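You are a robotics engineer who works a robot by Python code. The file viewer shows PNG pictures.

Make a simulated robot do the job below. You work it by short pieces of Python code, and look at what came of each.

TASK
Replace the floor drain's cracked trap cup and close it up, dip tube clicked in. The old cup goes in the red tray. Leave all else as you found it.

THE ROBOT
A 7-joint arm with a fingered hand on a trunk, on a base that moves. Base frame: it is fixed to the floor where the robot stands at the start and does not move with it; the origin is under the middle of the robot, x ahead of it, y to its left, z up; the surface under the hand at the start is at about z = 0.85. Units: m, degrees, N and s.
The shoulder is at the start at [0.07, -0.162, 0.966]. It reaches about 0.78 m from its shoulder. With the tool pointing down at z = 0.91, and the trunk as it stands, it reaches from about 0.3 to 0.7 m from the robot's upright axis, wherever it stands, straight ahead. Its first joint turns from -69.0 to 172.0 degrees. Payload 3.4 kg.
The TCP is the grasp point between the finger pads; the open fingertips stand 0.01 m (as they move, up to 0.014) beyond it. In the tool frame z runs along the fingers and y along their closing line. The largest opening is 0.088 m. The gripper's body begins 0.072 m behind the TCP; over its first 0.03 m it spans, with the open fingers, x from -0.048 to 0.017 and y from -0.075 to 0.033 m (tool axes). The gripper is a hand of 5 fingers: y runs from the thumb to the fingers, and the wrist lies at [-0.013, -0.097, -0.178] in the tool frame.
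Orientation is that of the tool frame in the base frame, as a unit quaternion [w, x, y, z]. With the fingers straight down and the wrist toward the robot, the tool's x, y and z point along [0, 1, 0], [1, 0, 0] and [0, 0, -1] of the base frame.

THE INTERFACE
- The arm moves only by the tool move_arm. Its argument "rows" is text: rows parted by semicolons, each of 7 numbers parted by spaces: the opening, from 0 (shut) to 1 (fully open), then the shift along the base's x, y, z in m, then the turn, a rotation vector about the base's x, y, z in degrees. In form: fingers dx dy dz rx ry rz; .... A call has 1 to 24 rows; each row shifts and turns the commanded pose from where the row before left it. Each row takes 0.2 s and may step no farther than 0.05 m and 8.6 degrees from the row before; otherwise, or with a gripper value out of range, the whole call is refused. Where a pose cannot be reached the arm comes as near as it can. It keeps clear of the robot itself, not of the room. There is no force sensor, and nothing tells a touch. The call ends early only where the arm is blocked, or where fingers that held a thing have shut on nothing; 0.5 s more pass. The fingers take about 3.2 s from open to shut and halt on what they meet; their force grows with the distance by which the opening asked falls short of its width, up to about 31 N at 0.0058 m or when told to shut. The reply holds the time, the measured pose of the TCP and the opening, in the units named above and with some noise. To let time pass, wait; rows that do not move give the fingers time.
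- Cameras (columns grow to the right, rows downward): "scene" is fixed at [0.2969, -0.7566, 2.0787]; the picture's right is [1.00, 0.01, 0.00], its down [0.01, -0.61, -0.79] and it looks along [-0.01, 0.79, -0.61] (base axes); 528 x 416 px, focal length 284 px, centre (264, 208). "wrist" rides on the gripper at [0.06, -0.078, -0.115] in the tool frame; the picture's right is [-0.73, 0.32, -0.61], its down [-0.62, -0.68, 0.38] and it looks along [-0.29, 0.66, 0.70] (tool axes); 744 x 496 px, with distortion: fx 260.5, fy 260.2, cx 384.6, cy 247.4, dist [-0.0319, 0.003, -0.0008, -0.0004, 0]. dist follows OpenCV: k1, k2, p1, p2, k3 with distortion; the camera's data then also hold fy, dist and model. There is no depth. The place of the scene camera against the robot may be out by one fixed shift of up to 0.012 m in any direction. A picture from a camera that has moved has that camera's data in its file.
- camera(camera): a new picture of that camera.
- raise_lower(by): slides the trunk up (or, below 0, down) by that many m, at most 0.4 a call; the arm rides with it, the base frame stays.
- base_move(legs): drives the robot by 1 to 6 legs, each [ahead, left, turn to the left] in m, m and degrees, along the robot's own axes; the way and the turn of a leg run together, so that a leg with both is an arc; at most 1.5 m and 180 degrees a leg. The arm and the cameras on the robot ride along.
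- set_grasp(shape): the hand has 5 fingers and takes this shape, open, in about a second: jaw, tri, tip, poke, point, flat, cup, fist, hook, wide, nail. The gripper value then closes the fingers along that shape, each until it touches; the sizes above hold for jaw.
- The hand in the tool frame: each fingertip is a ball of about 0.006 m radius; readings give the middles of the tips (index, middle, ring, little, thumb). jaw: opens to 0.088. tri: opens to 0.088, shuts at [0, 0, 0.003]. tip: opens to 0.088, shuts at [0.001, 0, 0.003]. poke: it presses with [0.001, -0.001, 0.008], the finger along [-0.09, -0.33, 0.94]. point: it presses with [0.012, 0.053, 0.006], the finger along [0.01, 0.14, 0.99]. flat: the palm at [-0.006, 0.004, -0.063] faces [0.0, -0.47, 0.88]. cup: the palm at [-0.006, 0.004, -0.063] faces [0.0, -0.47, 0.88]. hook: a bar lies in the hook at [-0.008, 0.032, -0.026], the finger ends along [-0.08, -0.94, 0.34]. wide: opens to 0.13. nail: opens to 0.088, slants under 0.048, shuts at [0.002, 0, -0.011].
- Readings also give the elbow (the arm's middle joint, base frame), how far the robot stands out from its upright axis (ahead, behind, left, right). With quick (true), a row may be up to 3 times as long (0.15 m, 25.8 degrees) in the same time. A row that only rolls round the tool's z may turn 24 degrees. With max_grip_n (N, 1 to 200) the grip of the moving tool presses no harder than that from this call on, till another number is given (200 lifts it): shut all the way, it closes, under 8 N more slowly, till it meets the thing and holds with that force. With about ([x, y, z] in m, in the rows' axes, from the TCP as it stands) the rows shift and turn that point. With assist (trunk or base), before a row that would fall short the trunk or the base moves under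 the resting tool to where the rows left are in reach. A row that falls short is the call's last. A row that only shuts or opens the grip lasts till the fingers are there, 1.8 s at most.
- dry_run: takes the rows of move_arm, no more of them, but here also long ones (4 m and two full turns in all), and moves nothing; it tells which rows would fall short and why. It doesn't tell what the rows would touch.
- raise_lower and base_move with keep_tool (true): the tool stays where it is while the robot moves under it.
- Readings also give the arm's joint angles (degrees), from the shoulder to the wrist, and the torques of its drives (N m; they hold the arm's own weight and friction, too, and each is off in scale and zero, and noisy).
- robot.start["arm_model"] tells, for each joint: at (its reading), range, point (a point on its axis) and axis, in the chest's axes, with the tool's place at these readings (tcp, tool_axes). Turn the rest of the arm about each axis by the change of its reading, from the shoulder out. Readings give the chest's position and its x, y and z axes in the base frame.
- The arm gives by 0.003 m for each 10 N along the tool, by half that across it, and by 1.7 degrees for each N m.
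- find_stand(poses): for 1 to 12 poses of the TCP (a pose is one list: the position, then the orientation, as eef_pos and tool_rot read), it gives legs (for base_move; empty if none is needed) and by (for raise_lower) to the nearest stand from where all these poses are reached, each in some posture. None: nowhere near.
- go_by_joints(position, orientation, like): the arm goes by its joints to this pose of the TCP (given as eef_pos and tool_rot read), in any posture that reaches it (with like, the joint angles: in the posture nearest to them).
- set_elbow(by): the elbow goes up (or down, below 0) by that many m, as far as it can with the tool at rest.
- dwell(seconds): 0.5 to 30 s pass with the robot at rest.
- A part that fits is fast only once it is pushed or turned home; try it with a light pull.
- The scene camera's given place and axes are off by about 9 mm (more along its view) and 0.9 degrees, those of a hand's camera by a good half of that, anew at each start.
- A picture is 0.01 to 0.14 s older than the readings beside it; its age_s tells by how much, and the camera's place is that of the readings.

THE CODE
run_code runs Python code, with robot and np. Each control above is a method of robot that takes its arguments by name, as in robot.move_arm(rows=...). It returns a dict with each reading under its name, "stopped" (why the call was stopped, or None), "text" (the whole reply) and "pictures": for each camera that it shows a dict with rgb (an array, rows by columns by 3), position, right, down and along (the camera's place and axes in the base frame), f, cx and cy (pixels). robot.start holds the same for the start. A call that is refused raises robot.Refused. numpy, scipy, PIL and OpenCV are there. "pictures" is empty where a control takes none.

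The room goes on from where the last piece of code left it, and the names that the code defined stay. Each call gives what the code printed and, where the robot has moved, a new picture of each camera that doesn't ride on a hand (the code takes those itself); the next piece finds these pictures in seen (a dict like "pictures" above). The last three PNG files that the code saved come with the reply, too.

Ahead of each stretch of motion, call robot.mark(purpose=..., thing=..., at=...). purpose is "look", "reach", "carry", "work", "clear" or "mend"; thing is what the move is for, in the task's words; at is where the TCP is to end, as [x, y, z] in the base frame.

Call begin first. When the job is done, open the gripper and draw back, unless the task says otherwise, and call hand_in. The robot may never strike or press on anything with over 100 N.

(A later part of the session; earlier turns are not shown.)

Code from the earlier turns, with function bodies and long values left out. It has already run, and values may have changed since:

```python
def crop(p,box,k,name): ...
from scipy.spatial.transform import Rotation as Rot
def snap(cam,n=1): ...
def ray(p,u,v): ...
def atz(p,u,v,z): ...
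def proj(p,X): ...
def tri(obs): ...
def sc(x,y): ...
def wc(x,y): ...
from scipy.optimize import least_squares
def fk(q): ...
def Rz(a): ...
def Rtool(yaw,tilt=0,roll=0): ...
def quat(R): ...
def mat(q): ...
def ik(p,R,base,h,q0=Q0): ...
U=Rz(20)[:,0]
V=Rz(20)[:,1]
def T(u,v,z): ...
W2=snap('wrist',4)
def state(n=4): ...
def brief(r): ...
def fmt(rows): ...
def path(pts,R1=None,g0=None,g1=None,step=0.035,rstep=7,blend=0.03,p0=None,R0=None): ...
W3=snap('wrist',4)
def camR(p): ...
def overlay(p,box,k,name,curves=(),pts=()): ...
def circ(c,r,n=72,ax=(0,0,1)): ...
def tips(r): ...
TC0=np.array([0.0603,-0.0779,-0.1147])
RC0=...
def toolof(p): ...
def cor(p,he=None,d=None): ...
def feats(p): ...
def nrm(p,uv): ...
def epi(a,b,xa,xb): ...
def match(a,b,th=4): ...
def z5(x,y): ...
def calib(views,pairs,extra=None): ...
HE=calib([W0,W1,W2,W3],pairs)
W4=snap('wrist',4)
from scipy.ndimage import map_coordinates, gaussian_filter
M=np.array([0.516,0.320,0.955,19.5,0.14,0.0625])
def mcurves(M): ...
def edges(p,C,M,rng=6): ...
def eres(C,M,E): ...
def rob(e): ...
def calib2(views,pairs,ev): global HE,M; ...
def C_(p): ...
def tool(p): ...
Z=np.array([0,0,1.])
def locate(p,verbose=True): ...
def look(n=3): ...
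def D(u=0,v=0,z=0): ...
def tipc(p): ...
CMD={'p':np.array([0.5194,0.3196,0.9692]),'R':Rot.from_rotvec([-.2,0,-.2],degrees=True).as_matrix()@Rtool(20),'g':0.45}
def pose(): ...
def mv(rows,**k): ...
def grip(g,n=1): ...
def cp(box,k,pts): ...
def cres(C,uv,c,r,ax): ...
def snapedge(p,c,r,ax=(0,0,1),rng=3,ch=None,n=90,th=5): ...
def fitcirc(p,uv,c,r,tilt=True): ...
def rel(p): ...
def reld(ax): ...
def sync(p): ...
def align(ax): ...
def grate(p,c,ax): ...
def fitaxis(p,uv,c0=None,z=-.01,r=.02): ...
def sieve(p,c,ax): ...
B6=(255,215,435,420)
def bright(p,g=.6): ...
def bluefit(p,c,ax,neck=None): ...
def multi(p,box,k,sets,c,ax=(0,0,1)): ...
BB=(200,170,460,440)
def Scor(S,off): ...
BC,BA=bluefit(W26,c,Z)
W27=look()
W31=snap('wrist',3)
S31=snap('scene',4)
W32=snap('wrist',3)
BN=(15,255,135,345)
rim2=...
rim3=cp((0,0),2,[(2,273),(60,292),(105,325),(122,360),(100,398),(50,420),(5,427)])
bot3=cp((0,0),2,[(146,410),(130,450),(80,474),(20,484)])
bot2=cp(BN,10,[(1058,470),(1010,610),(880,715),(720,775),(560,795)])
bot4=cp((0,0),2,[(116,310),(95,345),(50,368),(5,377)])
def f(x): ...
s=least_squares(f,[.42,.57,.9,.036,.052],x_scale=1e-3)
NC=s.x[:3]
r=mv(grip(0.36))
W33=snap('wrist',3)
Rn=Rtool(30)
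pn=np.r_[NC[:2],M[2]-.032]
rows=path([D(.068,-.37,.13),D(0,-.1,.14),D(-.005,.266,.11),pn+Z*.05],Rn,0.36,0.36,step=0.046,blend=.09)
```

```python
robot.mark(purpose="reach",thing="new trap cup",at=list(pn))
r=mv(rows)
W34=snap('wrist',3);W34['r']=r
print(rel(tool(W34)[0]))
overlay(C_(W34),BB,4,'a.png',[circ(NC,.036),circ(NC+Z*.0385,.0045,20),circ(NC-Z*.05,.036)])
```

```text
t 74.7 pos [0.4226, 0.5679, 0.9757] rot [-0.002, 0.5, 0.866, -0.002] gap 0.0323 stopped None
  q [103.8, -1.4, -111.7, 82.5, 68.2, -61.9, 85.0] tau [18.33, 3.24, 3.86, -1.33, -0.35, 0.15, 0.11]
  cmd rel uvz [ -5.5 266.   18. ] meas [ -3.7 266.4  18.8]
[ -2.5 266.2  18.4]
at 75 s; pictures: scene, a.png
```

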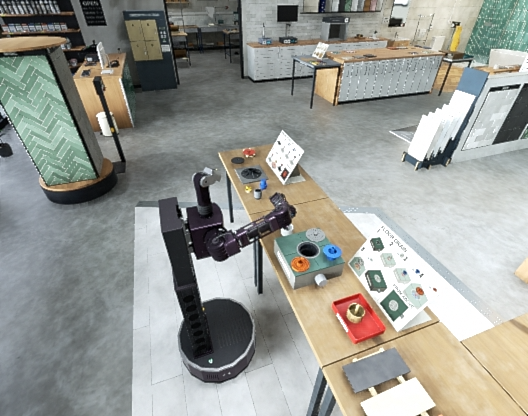

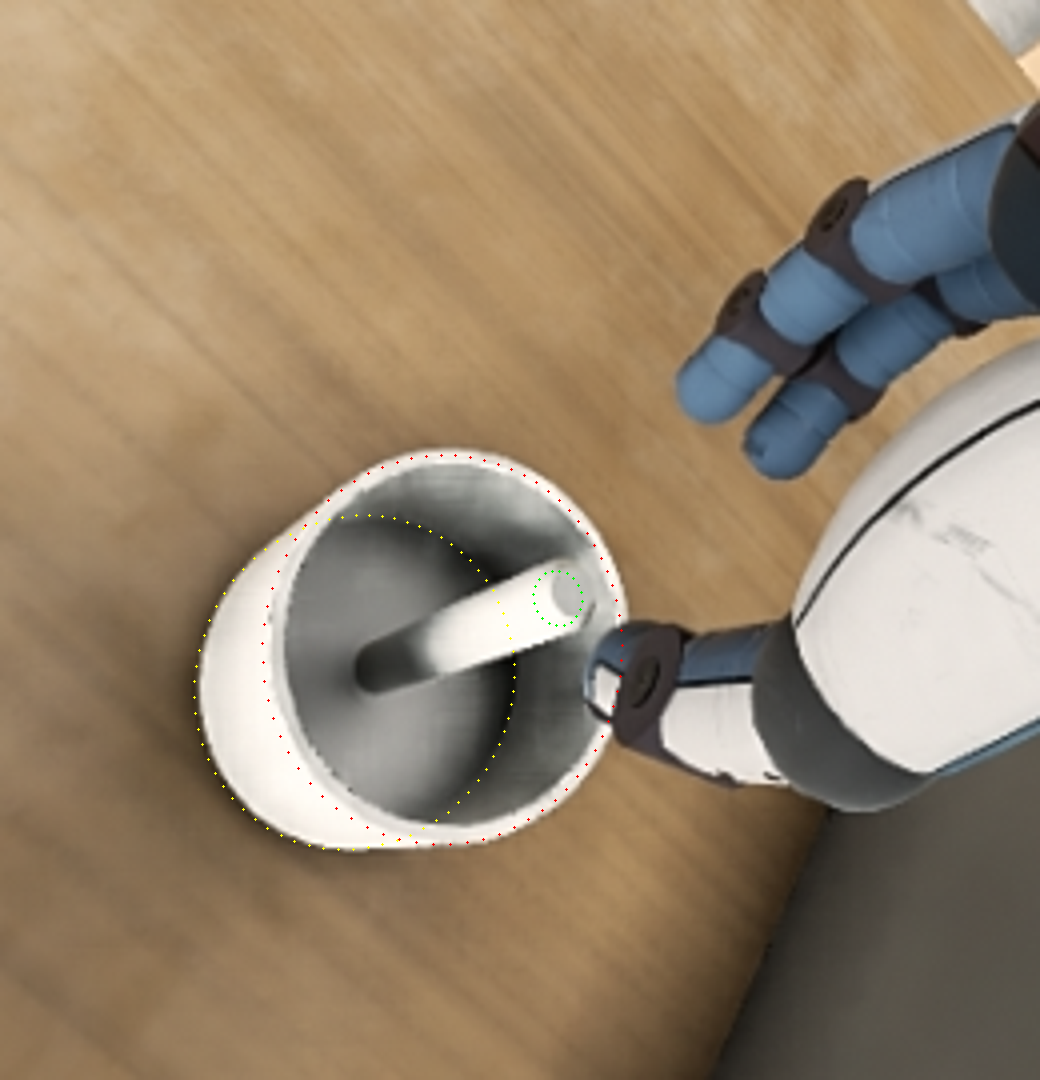

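```python
rim=cp(BB,4,[(445,447),(370,465),(310,520),(272,610),(275,700),(315,785),(385,835),(460,847),(540,818),(600,755),(627,600),(595,520),(530,465)])
bot=cp(BB,4,[(240,572),(205,635),(200,710),(228,785),(280,835),(340,850)])
top=cp(BB,4,[(551,590),(567,568),(592,595),(574,620)])
C=C_(W34)
def f(x): return 1000*np.r_[cres(C,rim,x[:3],.036,Z),cres(C,bot,x[:3]-Z*x[3],.036,Z),cres(C,top,x[:3]+Z*x[4],.004,Z)]
s=least_squares(f,[*NC,.05,.0385],x_scale=1e-3);print(s.x,rel(s.x[:3]),s.fun.std())
t,R=tool(W34);ptop=s.x[:3]+Z*s.x[4];CH,CP=s.x[3:5]
tgt=ptop-Z*.013+R@[0,.000,0]
print(rel(tgt),rel(t))
r=mv(path([CMD['p']+(tgt-t)+U*.0005],Rn,0.34,0.3,step=0.013))
W35=snap('wrist',3);W35['r']=r
t,R=tool(W35);print(R.T@(ptop-t)*1000)
overlay(C_(W35),BB,4,'a.png',[circ(t+R@[0,0,-.013+CP],.036),circ(t+R@[0,0,-.013],.004,20),circ(t+R@[0,0,-.013+CP+CH],.036)])
```

```text
[0.4201 0.5671 0.9022 0.0486 0.0386] [ -6.3 266.5 -54.7] 0.29337992372336436
[ -6.3 266.5 -29.1] [ -2.5 266.2  18.4]
t 76.2 pos [0.4168, 0.5662, 0.9284] rot [-0.001, 0.5, 0.866, -0.001] gap 0.0272 stopped None
  q [96.1, -1.5, -111.4, 82.2, 59.8, -62.7, 87.8] tau [19.63, 2.51, 3.97, 0.15, -0.3, 0.08, 0.16]
  cmd rel uvz [ -8.9 266.4 -29.5] meas [ -9.7 266.8 -28.5]
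[  0.0376   2.1856 -12.5046]
at 76 s; pictures: scene, a.png
```

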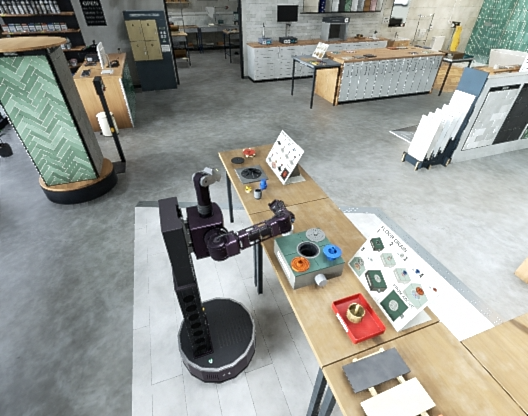

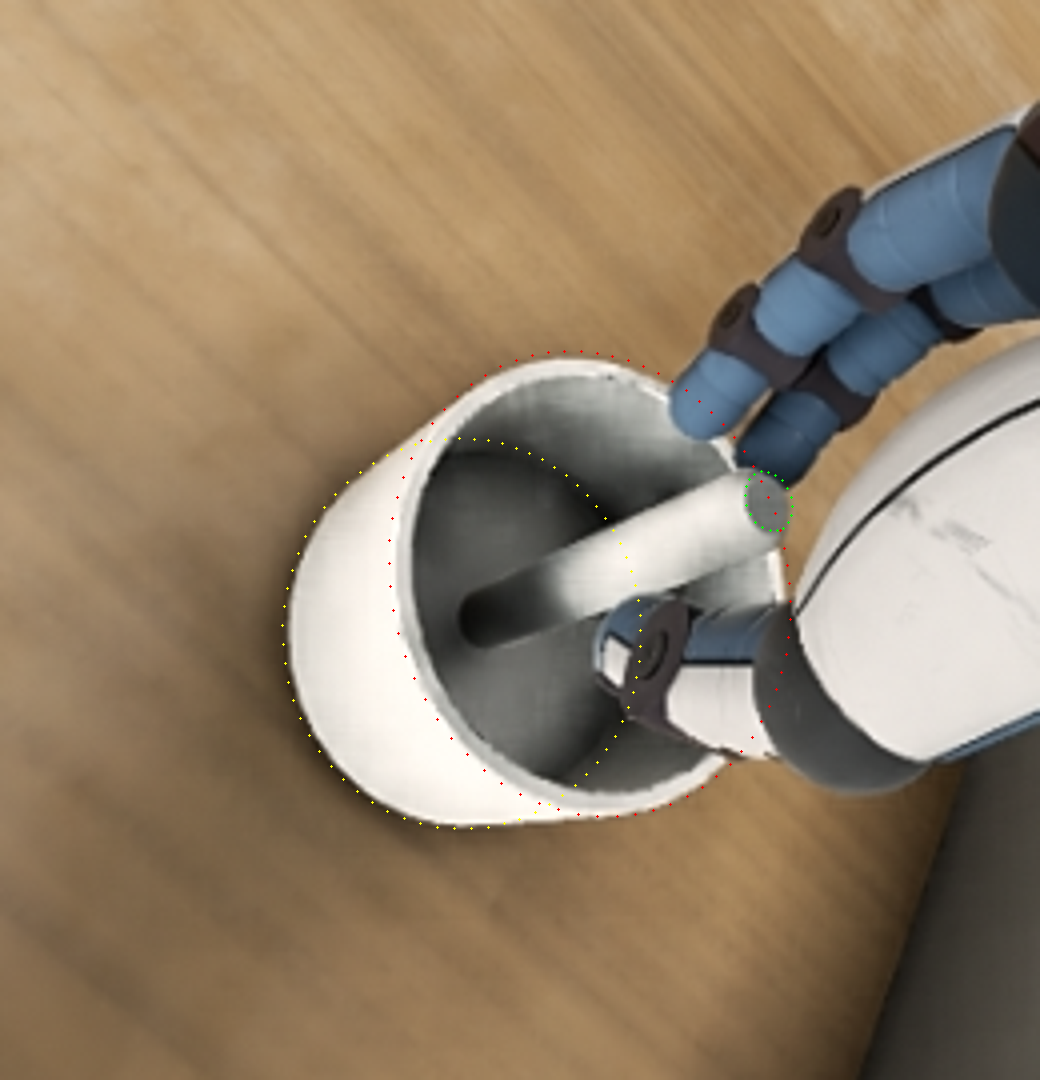

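```python
rim5=cp(BB,4,[(575,358),(500,374),(440,425),(402,500),(398,600),(430,690),(490,770),(600,814),(670,800),(725,765),(785,580),(665,385)])
bot5=cp(BB,4,[(335,505),(298,570),(289,640),(310,725),(365,795),(450,825)])
top5=cp(BB,4,[(746,497),(764,471),(789,503),(771,532)])
C5=C_(W35)
def f(x):
    o=[]
    for Cc,a,b,c_,dd in ((C,rim,bot,top,0*x[6:9]),(C5,rim5,bot5,top5,x[6:9])):
        o+=[cres(Cc,a,x[:3]+dd,x[5],Z),cres(Cc,b,x[:3]+dd-Z*x[3],x[5],Z),cres(Cc,c_,x[:3]+dd+Z*x[4],.004,Z)]
    return np.r_[1000*np.concatenate(o)/.3,x[6:9]/.001]
s=least_squares(f,[*NC,.05,.0385,.036,0,0,0],x_scale=1e-3);print(s.x*1000,rel(s.x[:3]),s.fun.std())
CH,CP,CR=s.x[3:6]
t,R=tool(W35);e=R.T@(s.x[:3]+s.x[6:9]+Z*CP-t);print(e*1000)
```

```text
[422.1388 566.8054 897.8523  50.3428  40.0745  36.7369  -0.0064  -1.7458
  -1.2581] [ -4.5 265.6 -59.1] 0.9972554478496957
[-2.7508  2.9076 -8.3161]
at 76 s; pictures: none, as the robot has not moved
```

```python
r=mv(path([CMD['p']+R@[-.001,.001,.002]],Rn,0.28,0.2)+grip(0,2),max_grip_n=8); print(r['fingertips'])
W36=snap('wrist',3);W36['r']=r
crop(W36,BB,4,'a.png')
assert r['finger_gap']>0.0012
robot.mark(purpose="carry",thing="new trap cup",at=list(D(0,0,-.022)))
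p=CMD['p'].copy();p[2]=M[2]+.125
r=mv(path([p,D(0,0,.125),D(0,0,.085)],Rtool(20),0,0,step=0.03,blend=.04)); print(r['fingertips'])
W37=look(4)
crop(W37,BB,4,'b.png')
```

```text
t 78.5 pos [0.4184, 0.566, 0.9275] rot [-0.001, 0.5, 0.866, -0.001] gap 0.0055 stopped None
  q [95.9, -1.3, -111.5, 82.2, 59.5, -62.5, 87.8] tau [18.87, 1.97, 3.87, -0.46, -0.33, 0.09, 0.16]
  cmd rel uvz [ -7.7 265.6 -31.5] meas [ -8.3 266.1 -29.4]
[[0.0074, 0.007, 0.0026], [-0.0089, 0.0064, 0.0024], [-0.0209, -0.0055, -0.0505], [-0.0295, -0.0068, -0.0561], [0.0008, -0.0086, 0.0021]]
t 83.1 pos [0.5152, 0.3195, 1.0432] rot [-0.002, 0.572, 0.82, -0.002] gap 0.0036 stopped None
  q [117.0, 41.3, -116.1, 108.4, 70.9, -62.3, 73.6] tau [17.07, -1.84, 4.7, -1.12, -0.27, 0.15, 0.14]
  cmd rel uvz [ 0.  0. 85.] meas [-1.7  1.3 86.3]
[[0.0068, 0.008, 0.0022], [-0.0078, 0.0068, 0.0029], [-0.0209, -0.0045, -0.0547], [-0.0309, -0.005, -0.0598], [-0.0001, -0.0089, 0.0036]]
tool [0.5163 0.3192 1.0413] rel uvz mm [-0.8  0.7 84.4] rot [-0.12  0.27  0.19] d [ 0.   0.2  0.3 -0.2  0.1 -1.3] 69 0.09
at 83 s; pictures: scene, a.png, b.png
```

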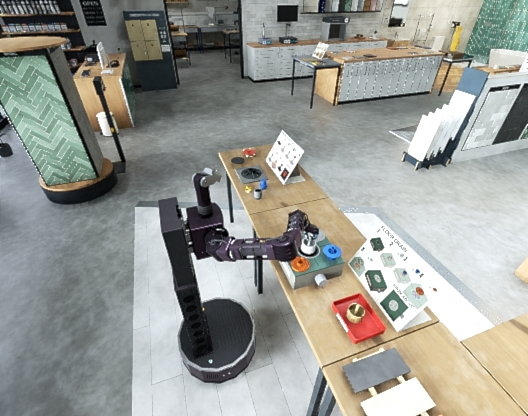

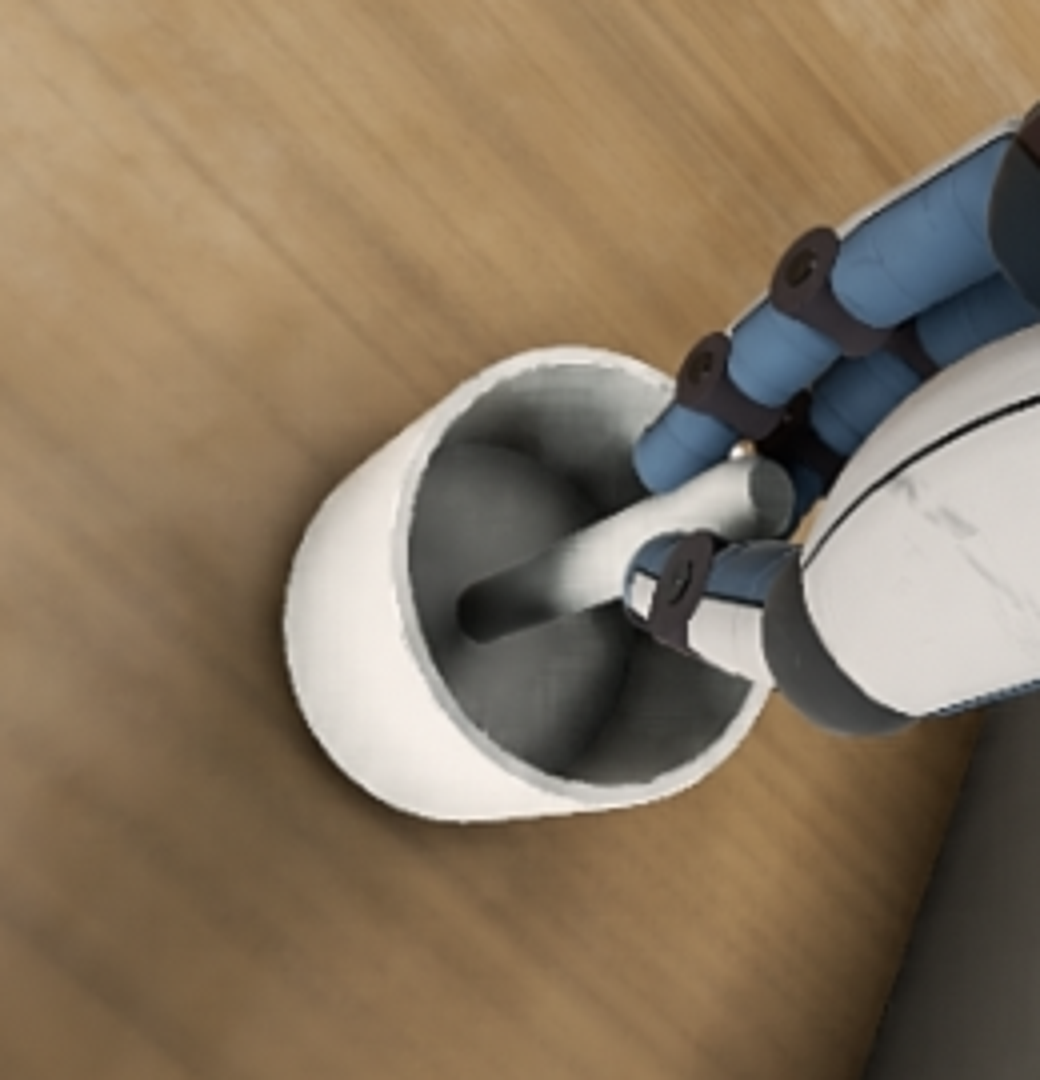

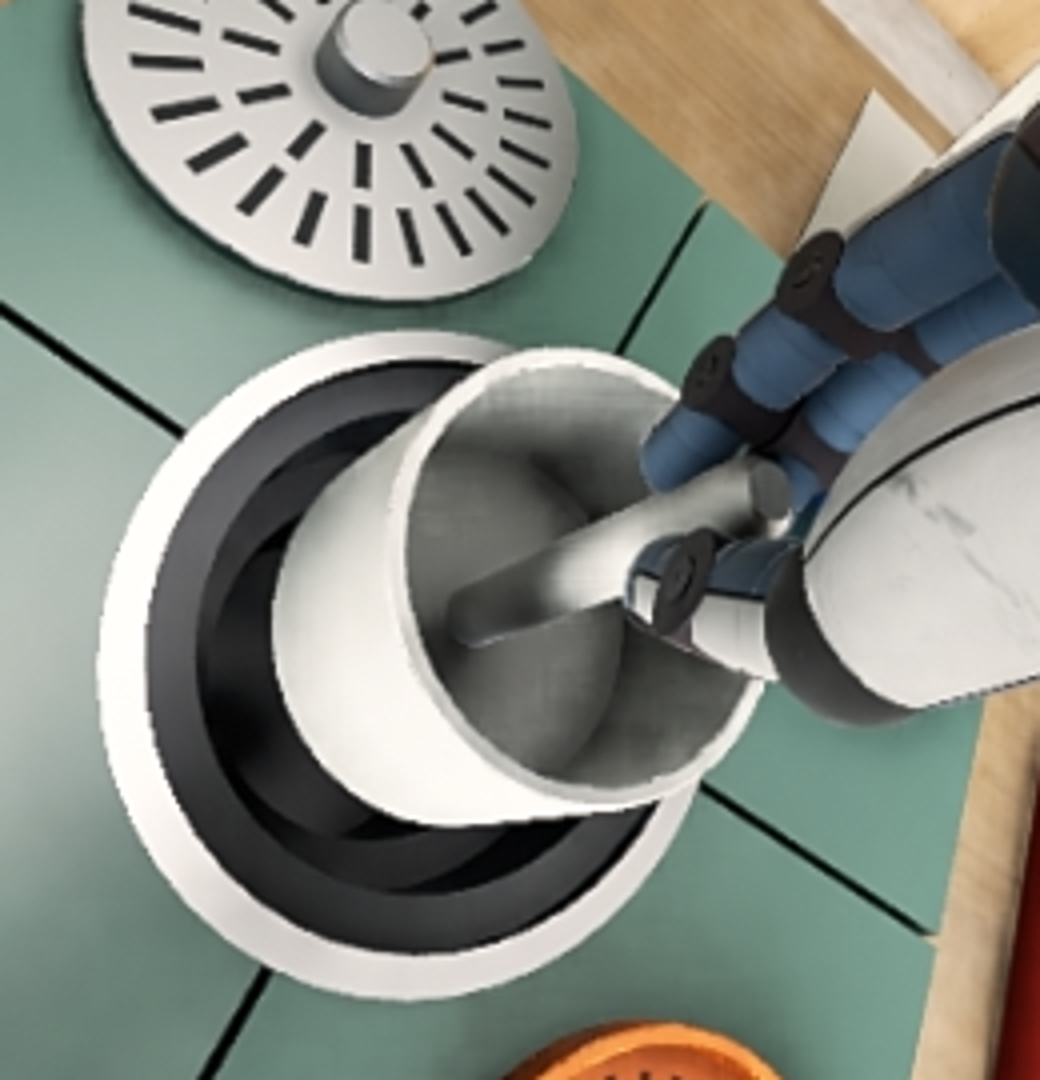

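```python
def ctool(p):
    q=dict(p);Rc=Rot.from_rotvec(HE[3:]).as_matrix()@RC0
    q.update(position=TC0+HE[:3],right=Rc[:,0],down=Rc[:,1],along=Rc[:,2]);return q
def refine(p,uv,cen,rng=2,sign=-1):
    G=gaussian_filter(p['rgb'].astype(float).mean(2),.6);s=np.arange(-rng,rng+.01,.1);o=[]
    for a in uv:
        n=(a-cen)/np.linalg.norm(a-cen);q=a+np.outer(s,n);g=sign*np.gradient(map_coordinates(G,[q[:,1],q[:,0]],order=3,prefilter=False));o.append(q[g.argmax()])
    return np.array(o)
obs={'36':(W36,[(570,346),(500,362),(445,402),(620,356),(665,382),(640,804),(700,780),(745,740),(768,695)],[(335,488),(300,550),(284,625),(300,705),(345,775),(400,812),(450,822)],[(749,486),(767,459),(793,490),(775,521)]),
     '37':(W37,[(570,348),(520,354),(460,385),(620,358),(665,385),(640,805),(700,778),(740,740),(763,695)],[(330,490),(290,550),(272,625),(288,705),(335,775),(395,816),(445,827)],[(748,486),(765,459),(791,490),(773,521)])}
O={k:(refine(p,cp(BB,4,a),cp(BB,4,[(585,575)])[0]),refine(p,cp(BB,4,b),cp(BB,4,[(460,630)])[0]),cp(BB,4,c_)) for k,(p,a,b,c_) in obs.items()}
CT=ctool(W36)
def cupres(o,c,ax,r,h,pp):
    return np.r_[cres(CT,o[0],c,r,ax),cres(CT,o[1],c-ax*h,r,ax),cres(CT,o[2],c+ax*pp,.004,ax)]/.0003
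def un(a): a=np.array(a,float);return a/np.linalg.norm(a)
def f(x):
    a6=tool(W36)[1].T@Z;a7=un([x[9],x[10],-1])
    g=x[6:9]+a7*(x[8]-.003)
    return np.r_[cupres(O['36'],x[3:6],a6,*x[:3]),cupres(O['37'],x[6:9],a7,*x[:3]),(g[:2]-[-.0003,.0007])/.0008,(x[0]-.036)/.0005]
s=least_squares(f,[.036,.05,.039,0,0,.026,0,0,.026,0,0],x_scale=[1e-3]*9+[.02]*2);x=s.x;print(x[:9]*1000,np.degrees(x[9:]),s.fun.std())
CR,CH,CP=x[:3];ct=x[6:9];at=un([x[9],x[10],-1])
t,R=tool(W37);print('rim',rel(t+R@ct),'bottom',rel(t+R@(ct-at*CH)),'tilt',reld(R@at))
overlay(C_(W37),BB,4,'a.png',[circ(t+R@ct,CR,72,R@at),circ(t+R@(ct-at*CH),CR,72,R@at),circ(t+R@(ct-at*(CH-.003)),.006,24,R@at),circ(D(z=-.0385),.0376)])
```

```text
[36.2201 47.5676 40.471   0.1942  1.3561 27.1939  0.9727  0.5878 27.2948] [-0.8856  1.0463] 0.5313019219231303
rim [-0.3  1.7 57.1] bottom [-1.4  2.4  9.5] tilt [ 1.3 -0.9]
at 83 s; pictures: a.png
```

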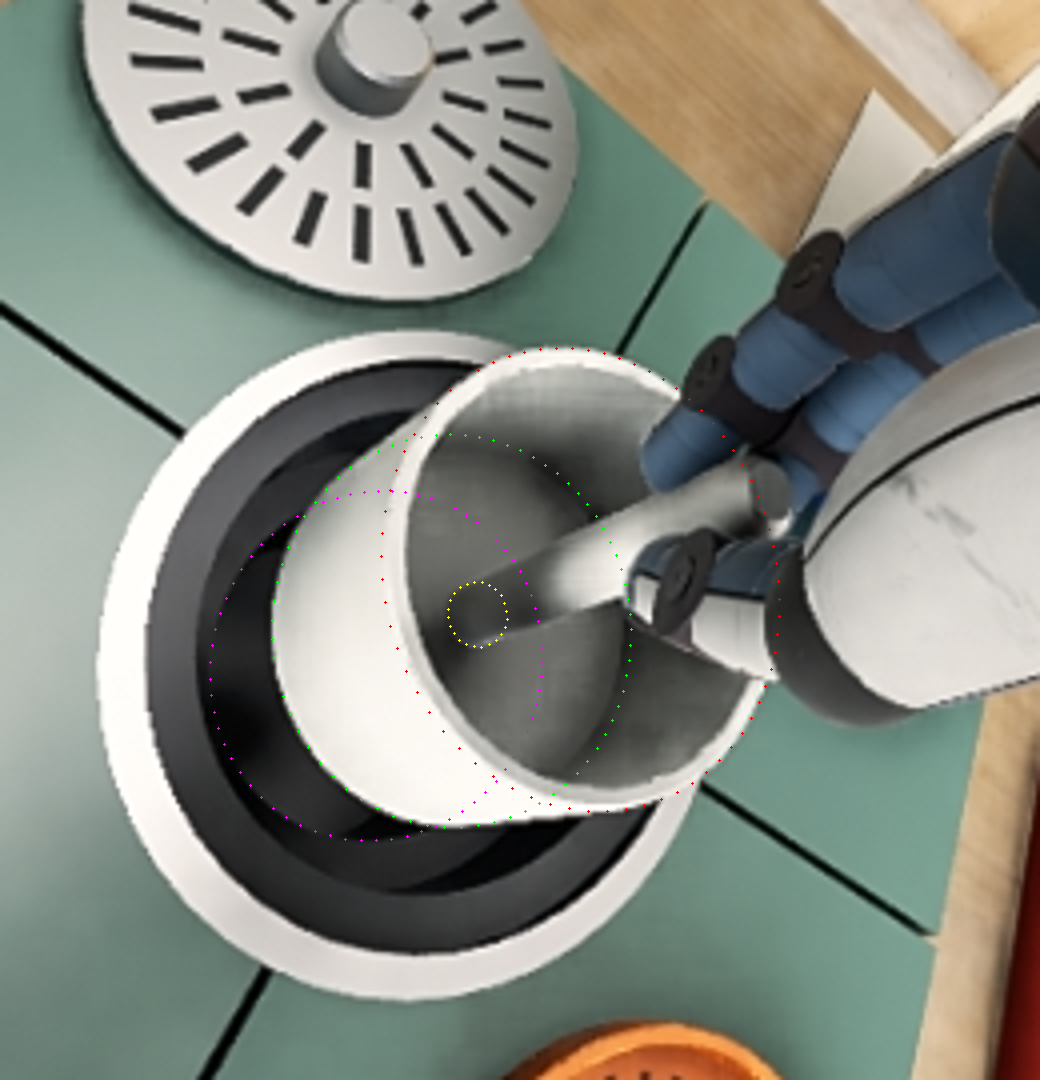

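```python
def aim(p,ct,at,target,gain=1):
    t,R=tool(p);dR=align(R@at).T
    dR=Rot.from_rotvec(Rot.from_matrix(dR).as_rotvec()*gain).as_matrix()
    tn=target-dR@R@ct
    return CMD['p']+tn-t,dR@CMD['R']
cb=ct-at*CH
pp,RR=aim(W37,cb,at,D(0,0,-.033))
r=mv(path([pp],RR,0,0,step=0.01))
W38=look(4);t,R=tool(W38);print('rim',rel(t+R@ct),'bottom',rel(t+R@cb),'tilt',reld(R@at))
overlay(bright(C_(W38),.7),BB,4,'a.png',[circ(t+R@ct,CR,72,R@at),circ(t+R@cb,CR,72,R@at),circ(D(z=-.0385),.0376)])
```

```text
t 84.7 pos [0.5163, 0.3178, 0.9993] rot [0.012, 0.572, 0.82, 0.003] gap 0.0036 stopped None
  q [111.7, 41.4, -117.7, 110.3, 61.5, -60.9, 79.3] tau [16.65, -0.67, 4.73, -0.74, -0.3, 0.13, 0.16]
  cmd rel uvz [-0.3 -1.3 42.5] meas [-1.2 -0.6 42.4]
tool [0.5174 0.3178 0.9987] rel uvz mm [-0.2 -1.  41.7] rot [-0.49 -1.4   0.17] d [ 0.3  0.8 -0.8 -0.1  0.2 -0.7] 69 0.09
rim [ 0.9 -0.4 14.4] bottom [  1.   -0.5 -33.1] tilt [-0.1  0.1]
at 85 s; pictures: scene, a.png
```

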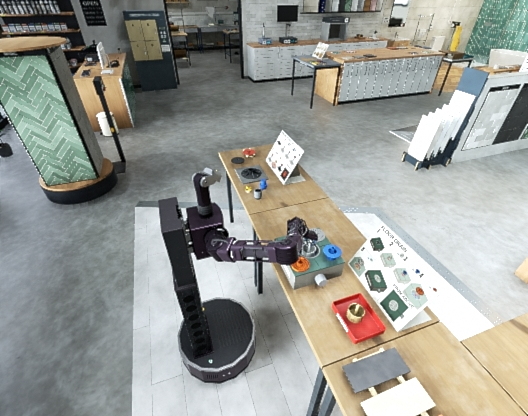

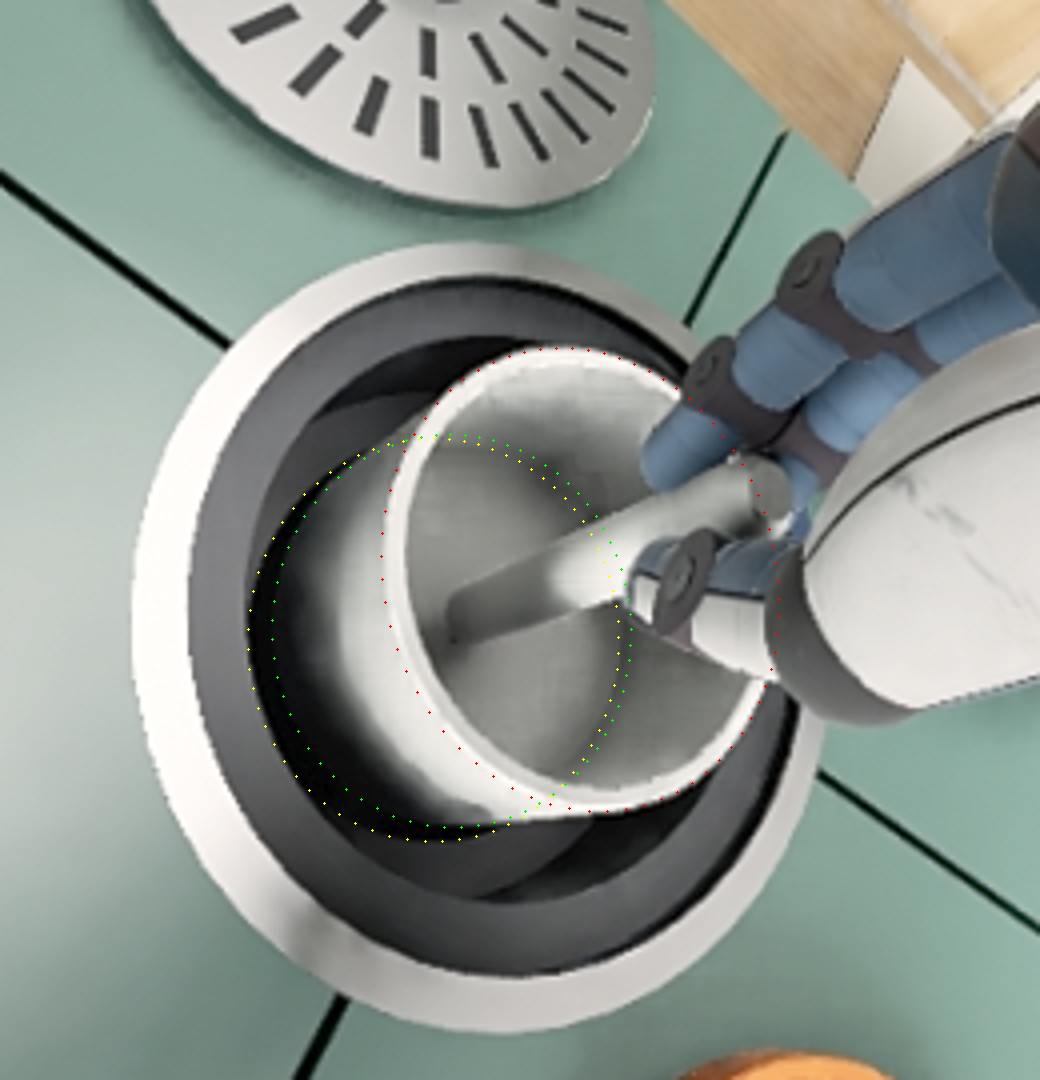

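```python
r=mv([np.r_[0,-U*.0008+V*.0004-Z*.002,0,0,0]]+[np.r_[0,0,0,-.003,0,0,0]]*3)
W39=look(3);t,R=tool(W39);print('rim',rel(t+R@ct),'bottom',rel(t+R@cb),'tilt',reld(R@at))
overlay(bright(C_(W39),.7),BB,4,'a.png',[circ(t+R@ct,CR,72,R@at),circ(t+R@cb,CR,72,R@at),circ(D(z=-.0385),.0376)])
o=refine(W39,O['37'][0],cp(BB,4,[(585,575)])[0],rng=3);sh=np.abs(o-O['37'][0]).max(1);print('rim shift px',sh)
if r['joint torques'][0]>15.2 and np.median(sh)<.7:
    dz=(t+R@ct)[2]-(M[2]-.047)
    r=mv(path([CMD['p']-Z*dz],None,0,0,step=0.008))
    W40=look(3);t,R=tool(W40);print('rim',rel(t+R@ct),'bottom',rel(t+R@cb),'tilt',reld(R@at))
    overlay(bright(C_(W40),.7),BB,4,'b.png',[circ(t+R@ct,CR,72,R@at),circ(D(z=-.0096),.004,20),circ(D(z=-.0385),.0376)])
```

```text
t 86.0 pos [0.5145, 0.316, 0.9898] rot [0.012, 0.572, 0.82, 0.003] gap 0.0036 stopped None
  q [110.4, 41.6, -117.9, 110.7, 59.7, -60.6, 80.4] tau [16.97, 0.18, 4.5, -0.16, -0.28, 0.05, 0.17]
  cmd rel uvz [-1.1 -0.9 31.5] meas [-3.5 -1.7 32.9]
tool [0.516 0.317 0.989] rel uvz mm [-1.7 -1.3 32.1] rot [-0.52 -1.39  0.17] d [-0.2  0.2 -1.1 -0.3  0.1  0.3] 72 0.1
rim [-0.6 -0.8  4.8] bottom [ -0.5  -0.9 -42.8] tilt [-0.1  0.1]
rim shift px [0.     0.0959 0.3342 0.0987 0.     0.2918 0.7831 0.2915 0.3317]
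t 88.1 pos [0.5142, 0.316, 0.9392] rot [0.012, 0.571, 0.821, 0.004] gap 0.0057 stopped None
  q [103.4, 40.7, -119.8, 109.7, 50.8, -58.1, 85.8] tau [15.06, 0.13, 3.04, -0.23, -0.18, -0.13, 0.12]
  cmd rel uvz [ -1.1  -0.9 -20.3] meas [ -3.8  -1.6 -17.7]
tool [0.5153 0.3171 0.9367] rel uvz mm [ -2.4  -1.  -20.3] rot [-0.48 -1.48  0.15] d [ 0.4  0.3 -2.2  0.5  0.5 -1.1] 63 0.1
rim [ -1.2  -0.5 -47.5] bottom [ -1.   -0.6 -95.1] tilt [-0.2  0.1]
at 88 s; pictures: scene, a.png, b.png
```

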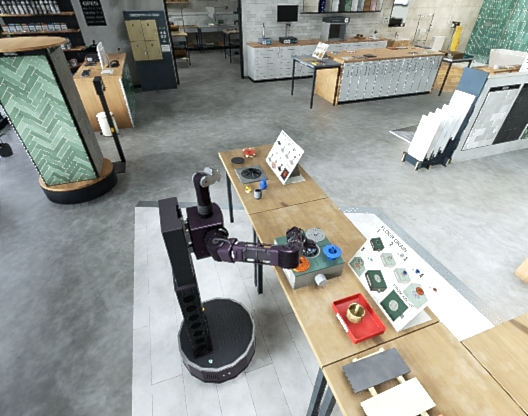

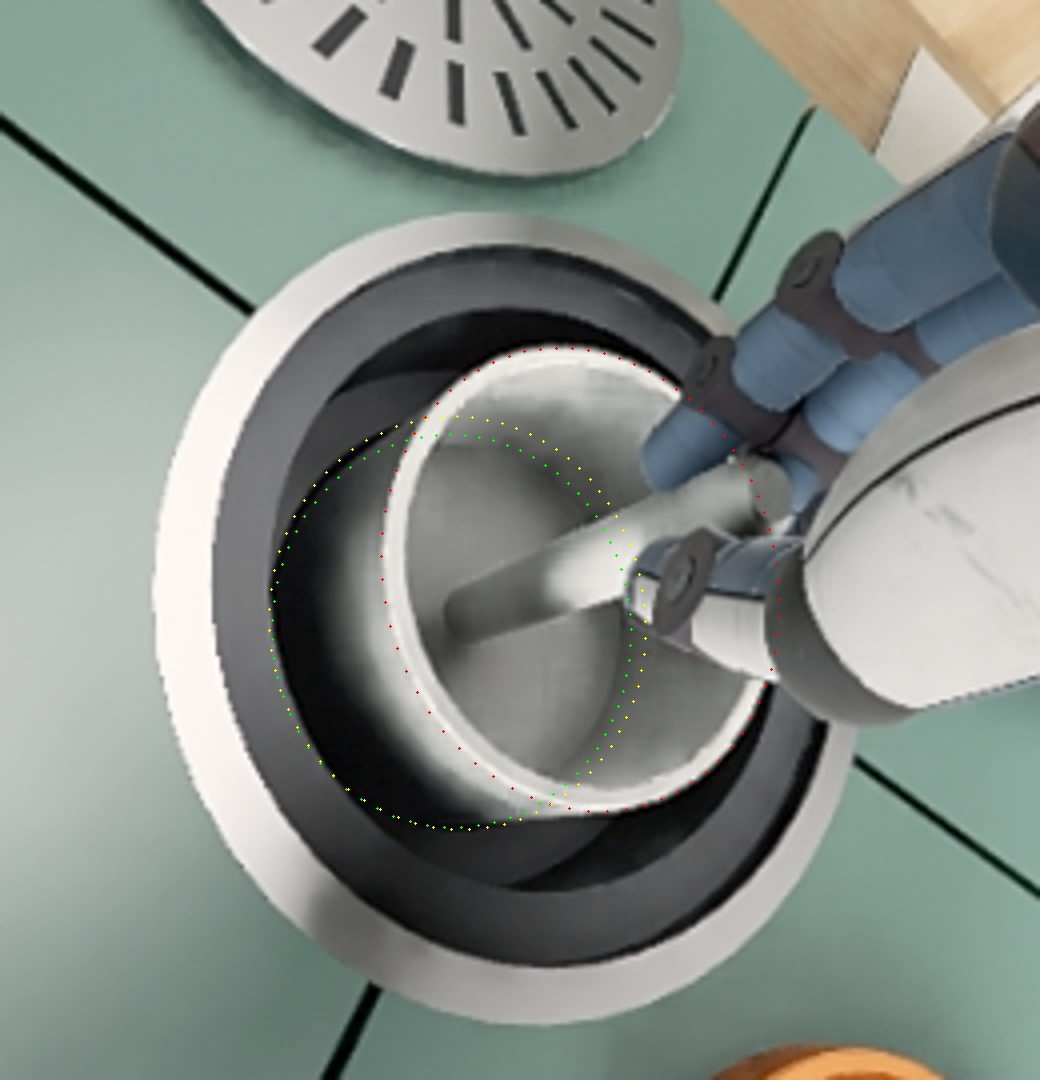

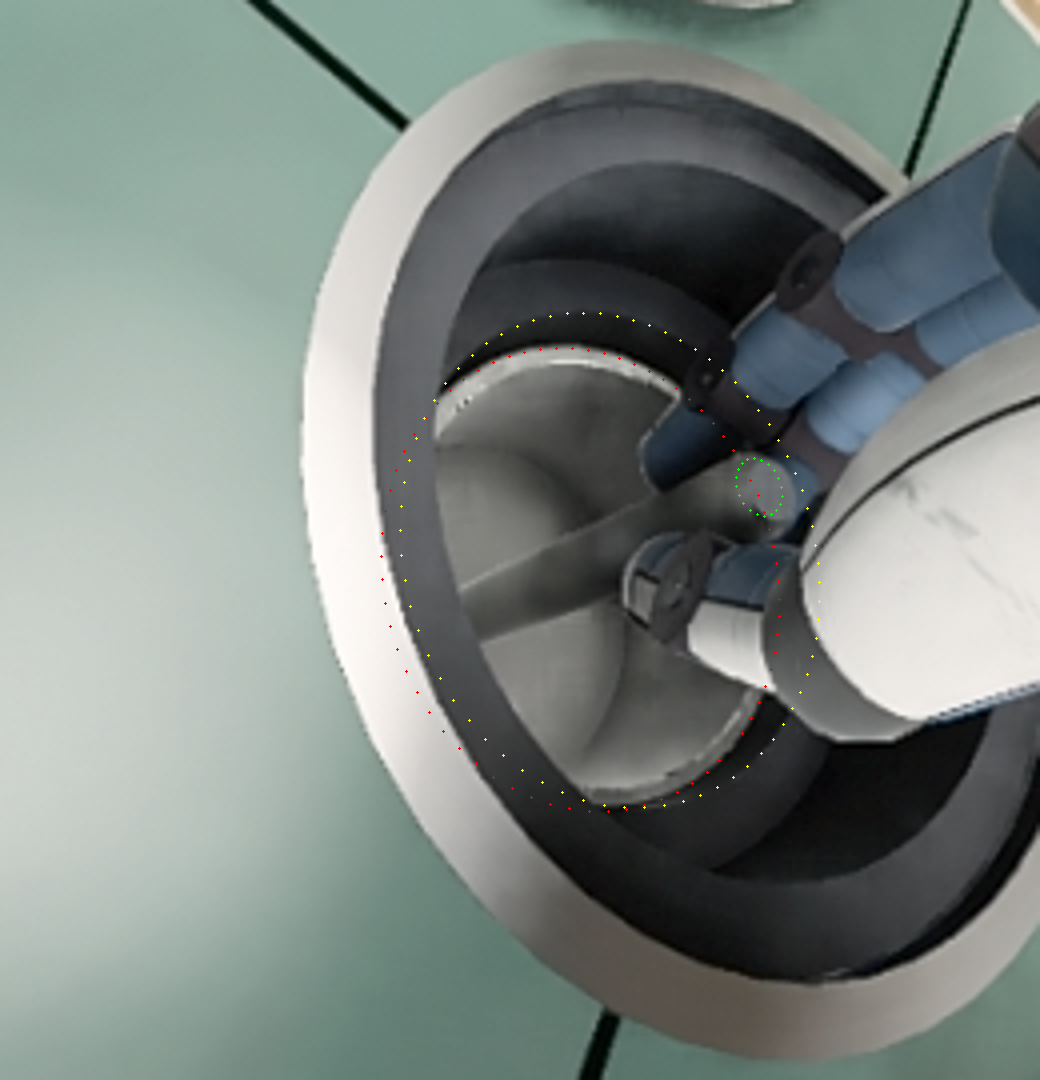

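```python
r=mv([np.r_[0,V*.0005-Z*.0018,0,0,0]])
W41=look(3)
robot.mark(purpose="clear",thing="new trap cup",at=list(D(-.003,0,.02)))
r=mv(grip(0.36))
r=mv(path([D(-.003,0,.02)],Rtool(20),0.36,0.42,step=0.02))
W42=look(4)
crop(bright(W42,.7),B6,6,'a.png');crop(bright(W27,.7),B6,6,'b.png')
```

```text
t 88.5 pos [0.5146, 0.316, 0.9388] rot [0.012, 0.571, 0.821, 0.004] gap 0.0057 stopped None
  q [103.3, 40.7, -119.8, 109.5, 50.7, -57.9, 85.7] tau [13.55, 0.69, 2.7, -0.37, -0.11, -0.21, 0.09]
  cmd rel uvz [ -1.1  -0.4 -22.1] meas [ -3.4  -1.8 -18.1]
tool [0.5157 0.3171 0.9363] rel uvz mm [ -2.   -1.1 -20.6] rot [-0.45 -1.52  0.15] d [ 0.3  0.4 -2.3  0.5  0.7 -1.3] 60 0.1
t 90.0 pos [0.5153, 0.317, 0.9352] rot [0.012, 0.573, 0.82, 0.002] gap 0.0332 stopped None
  q [103.1, 40.6, -119.9, 109.5, 50.5, -58.0, 85.8] tau [17.01, 0.41, 4.19, 0.15, -0.27, 0.05, 0.16]
  cmd rel uvz [ -1.1  -0.4 -22.1] meas [ -2.4  -1.1 -21.7]
t 91.3 pos [0.5144, 0.3169, 0.9779] rot [0.0, 0.573, 0.82, -0.001] gap 0.0372 stopped None
  q [109.1, 41.4, -118.5, 109.9, 59.8, -59.2, 80.6] tau [17.23, -0.98, 4.31, -0.63, -0.23, 0.08, 0.16]
  cmd rel uvz [-3. -0. 20.] meas [-3.3 -0.8 21. ]
tool [0.5152 0.3175 0.9761] rel uvz mm [-2.3 -0.6 19.1] rot [-0.14  0.05  0.14] d [ 0.9  0.7 -1.4 -0.1  0.1 -0.5] 70 0.11
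at 91 s; pictures: scene, a.png, b.png
```

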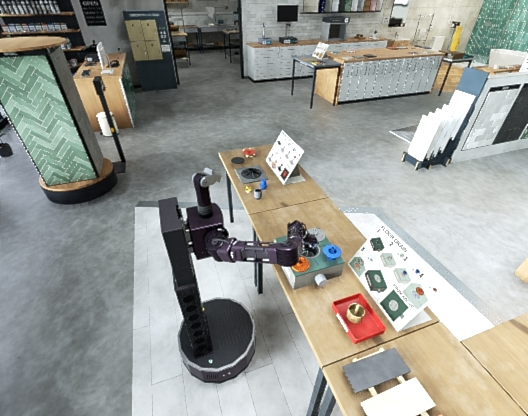

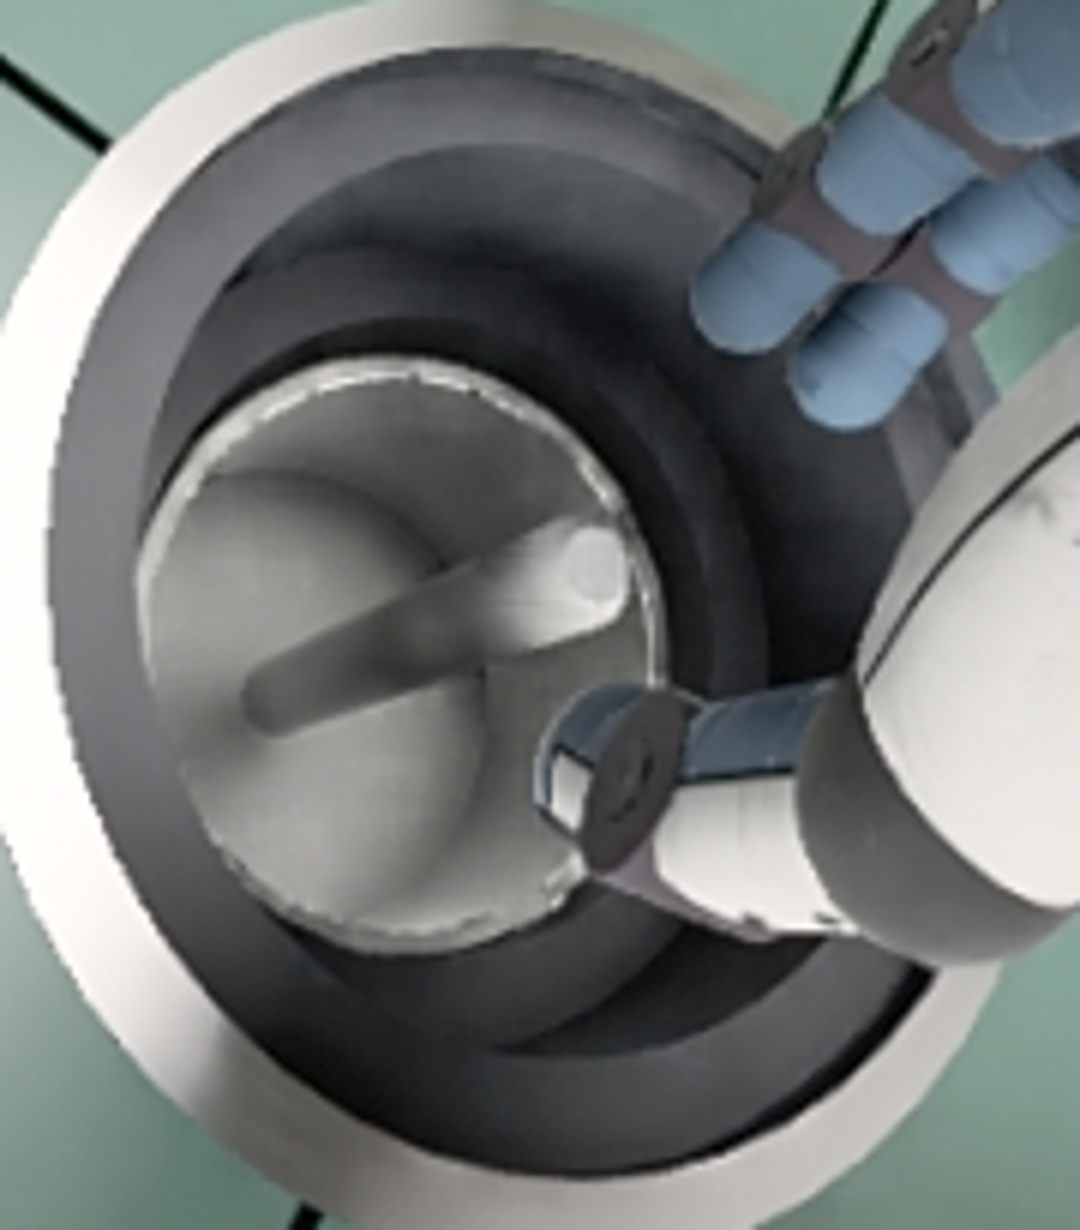

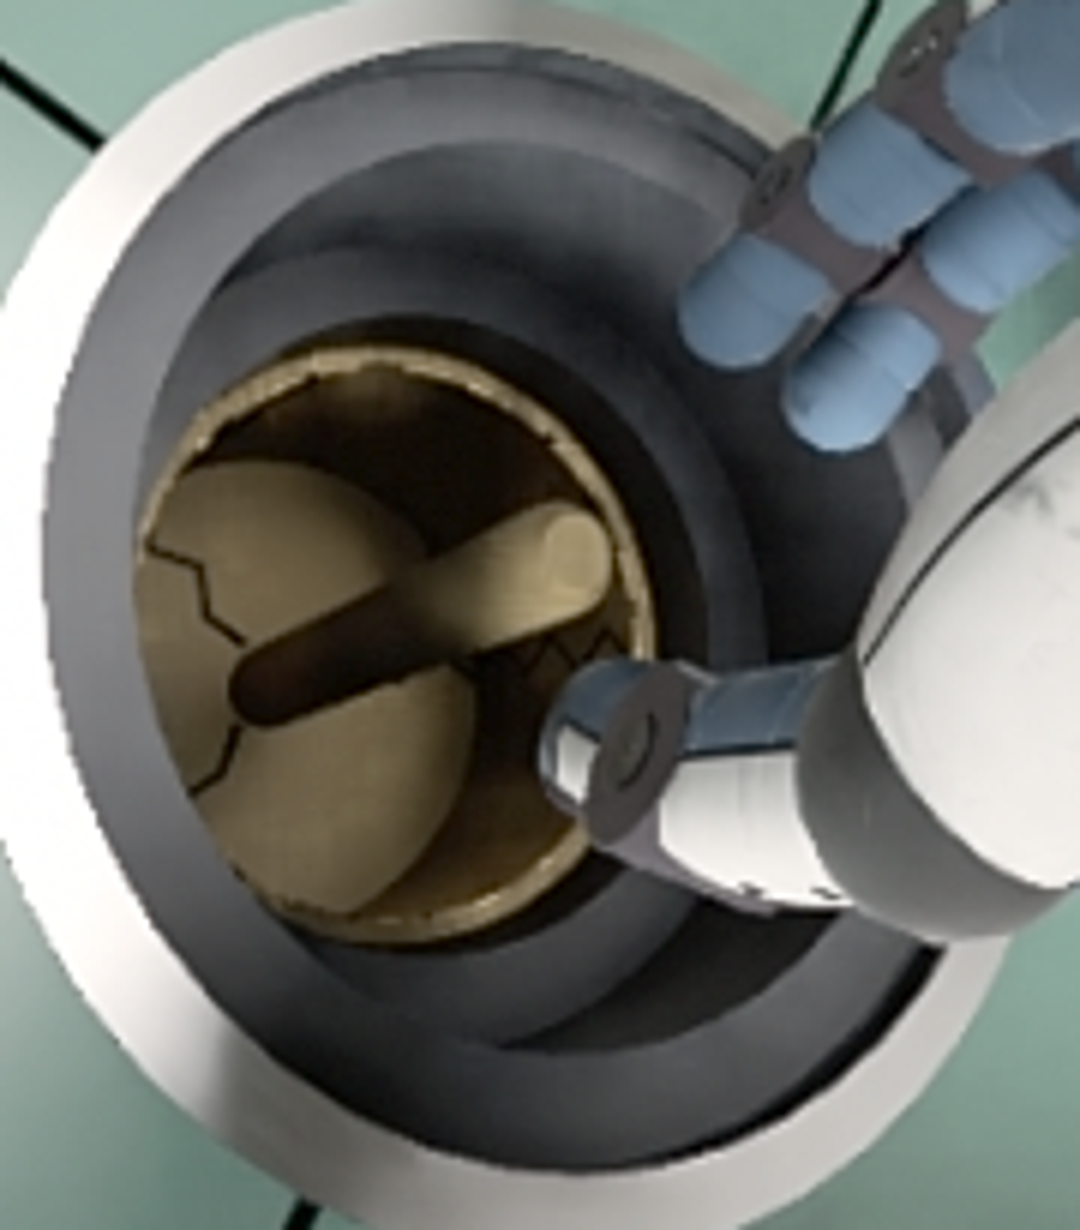

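```python
robot.mark(purpose="reach",thing="dip tube",at=list(D(.0856,-.088,.06)))
r=mv(path([D(-.003,0,.1),D(.0856,-.088,.11),D(.0856,-.088,.06)],Rtool(20),0.42,0.42,step=0.026,blend=.022))
W43=look();t,R=tool(W43);c,ax=bluefit(W43,BC,Z)
overlay(bright(C_(W43),.8),BB,4,'a.png',tipc(W43)+[circ(t+R@[.0005,.002,-.011],.011,30)])
```

```text
t 94.1 pos [0.6259, 0.2648, 1.0166] rot [0.0, 0.573, 0.82, -0.001] gap 0.0367 stopped None
  q [109.0, 42.8, -116.0, 82.9, 78.7, -51.2, 47.3] tau [16.87, -0.23, 3.91, -0.42, -0.18, 0.26, 0.17]
  cmd rel uvz [ 85.6 -88.   60. ] meas [ 83.7 -87.9  59.7]
tool [0.6273 0.2642 1.0159] rel uvz mm [ 84.8 -89.   58.9] rot [-0.13  0.    0.17] d [ 1.  -0.6 -0.6 -0.4  0.2  0.4] 47 0.09
flange [ 88.  -88.1  47.6] [-0.  0.] 63 in tool [ 0.9  3.3 11.4] [-0.1 -0.1]
at 94 s; pictures: scene, a.png
```

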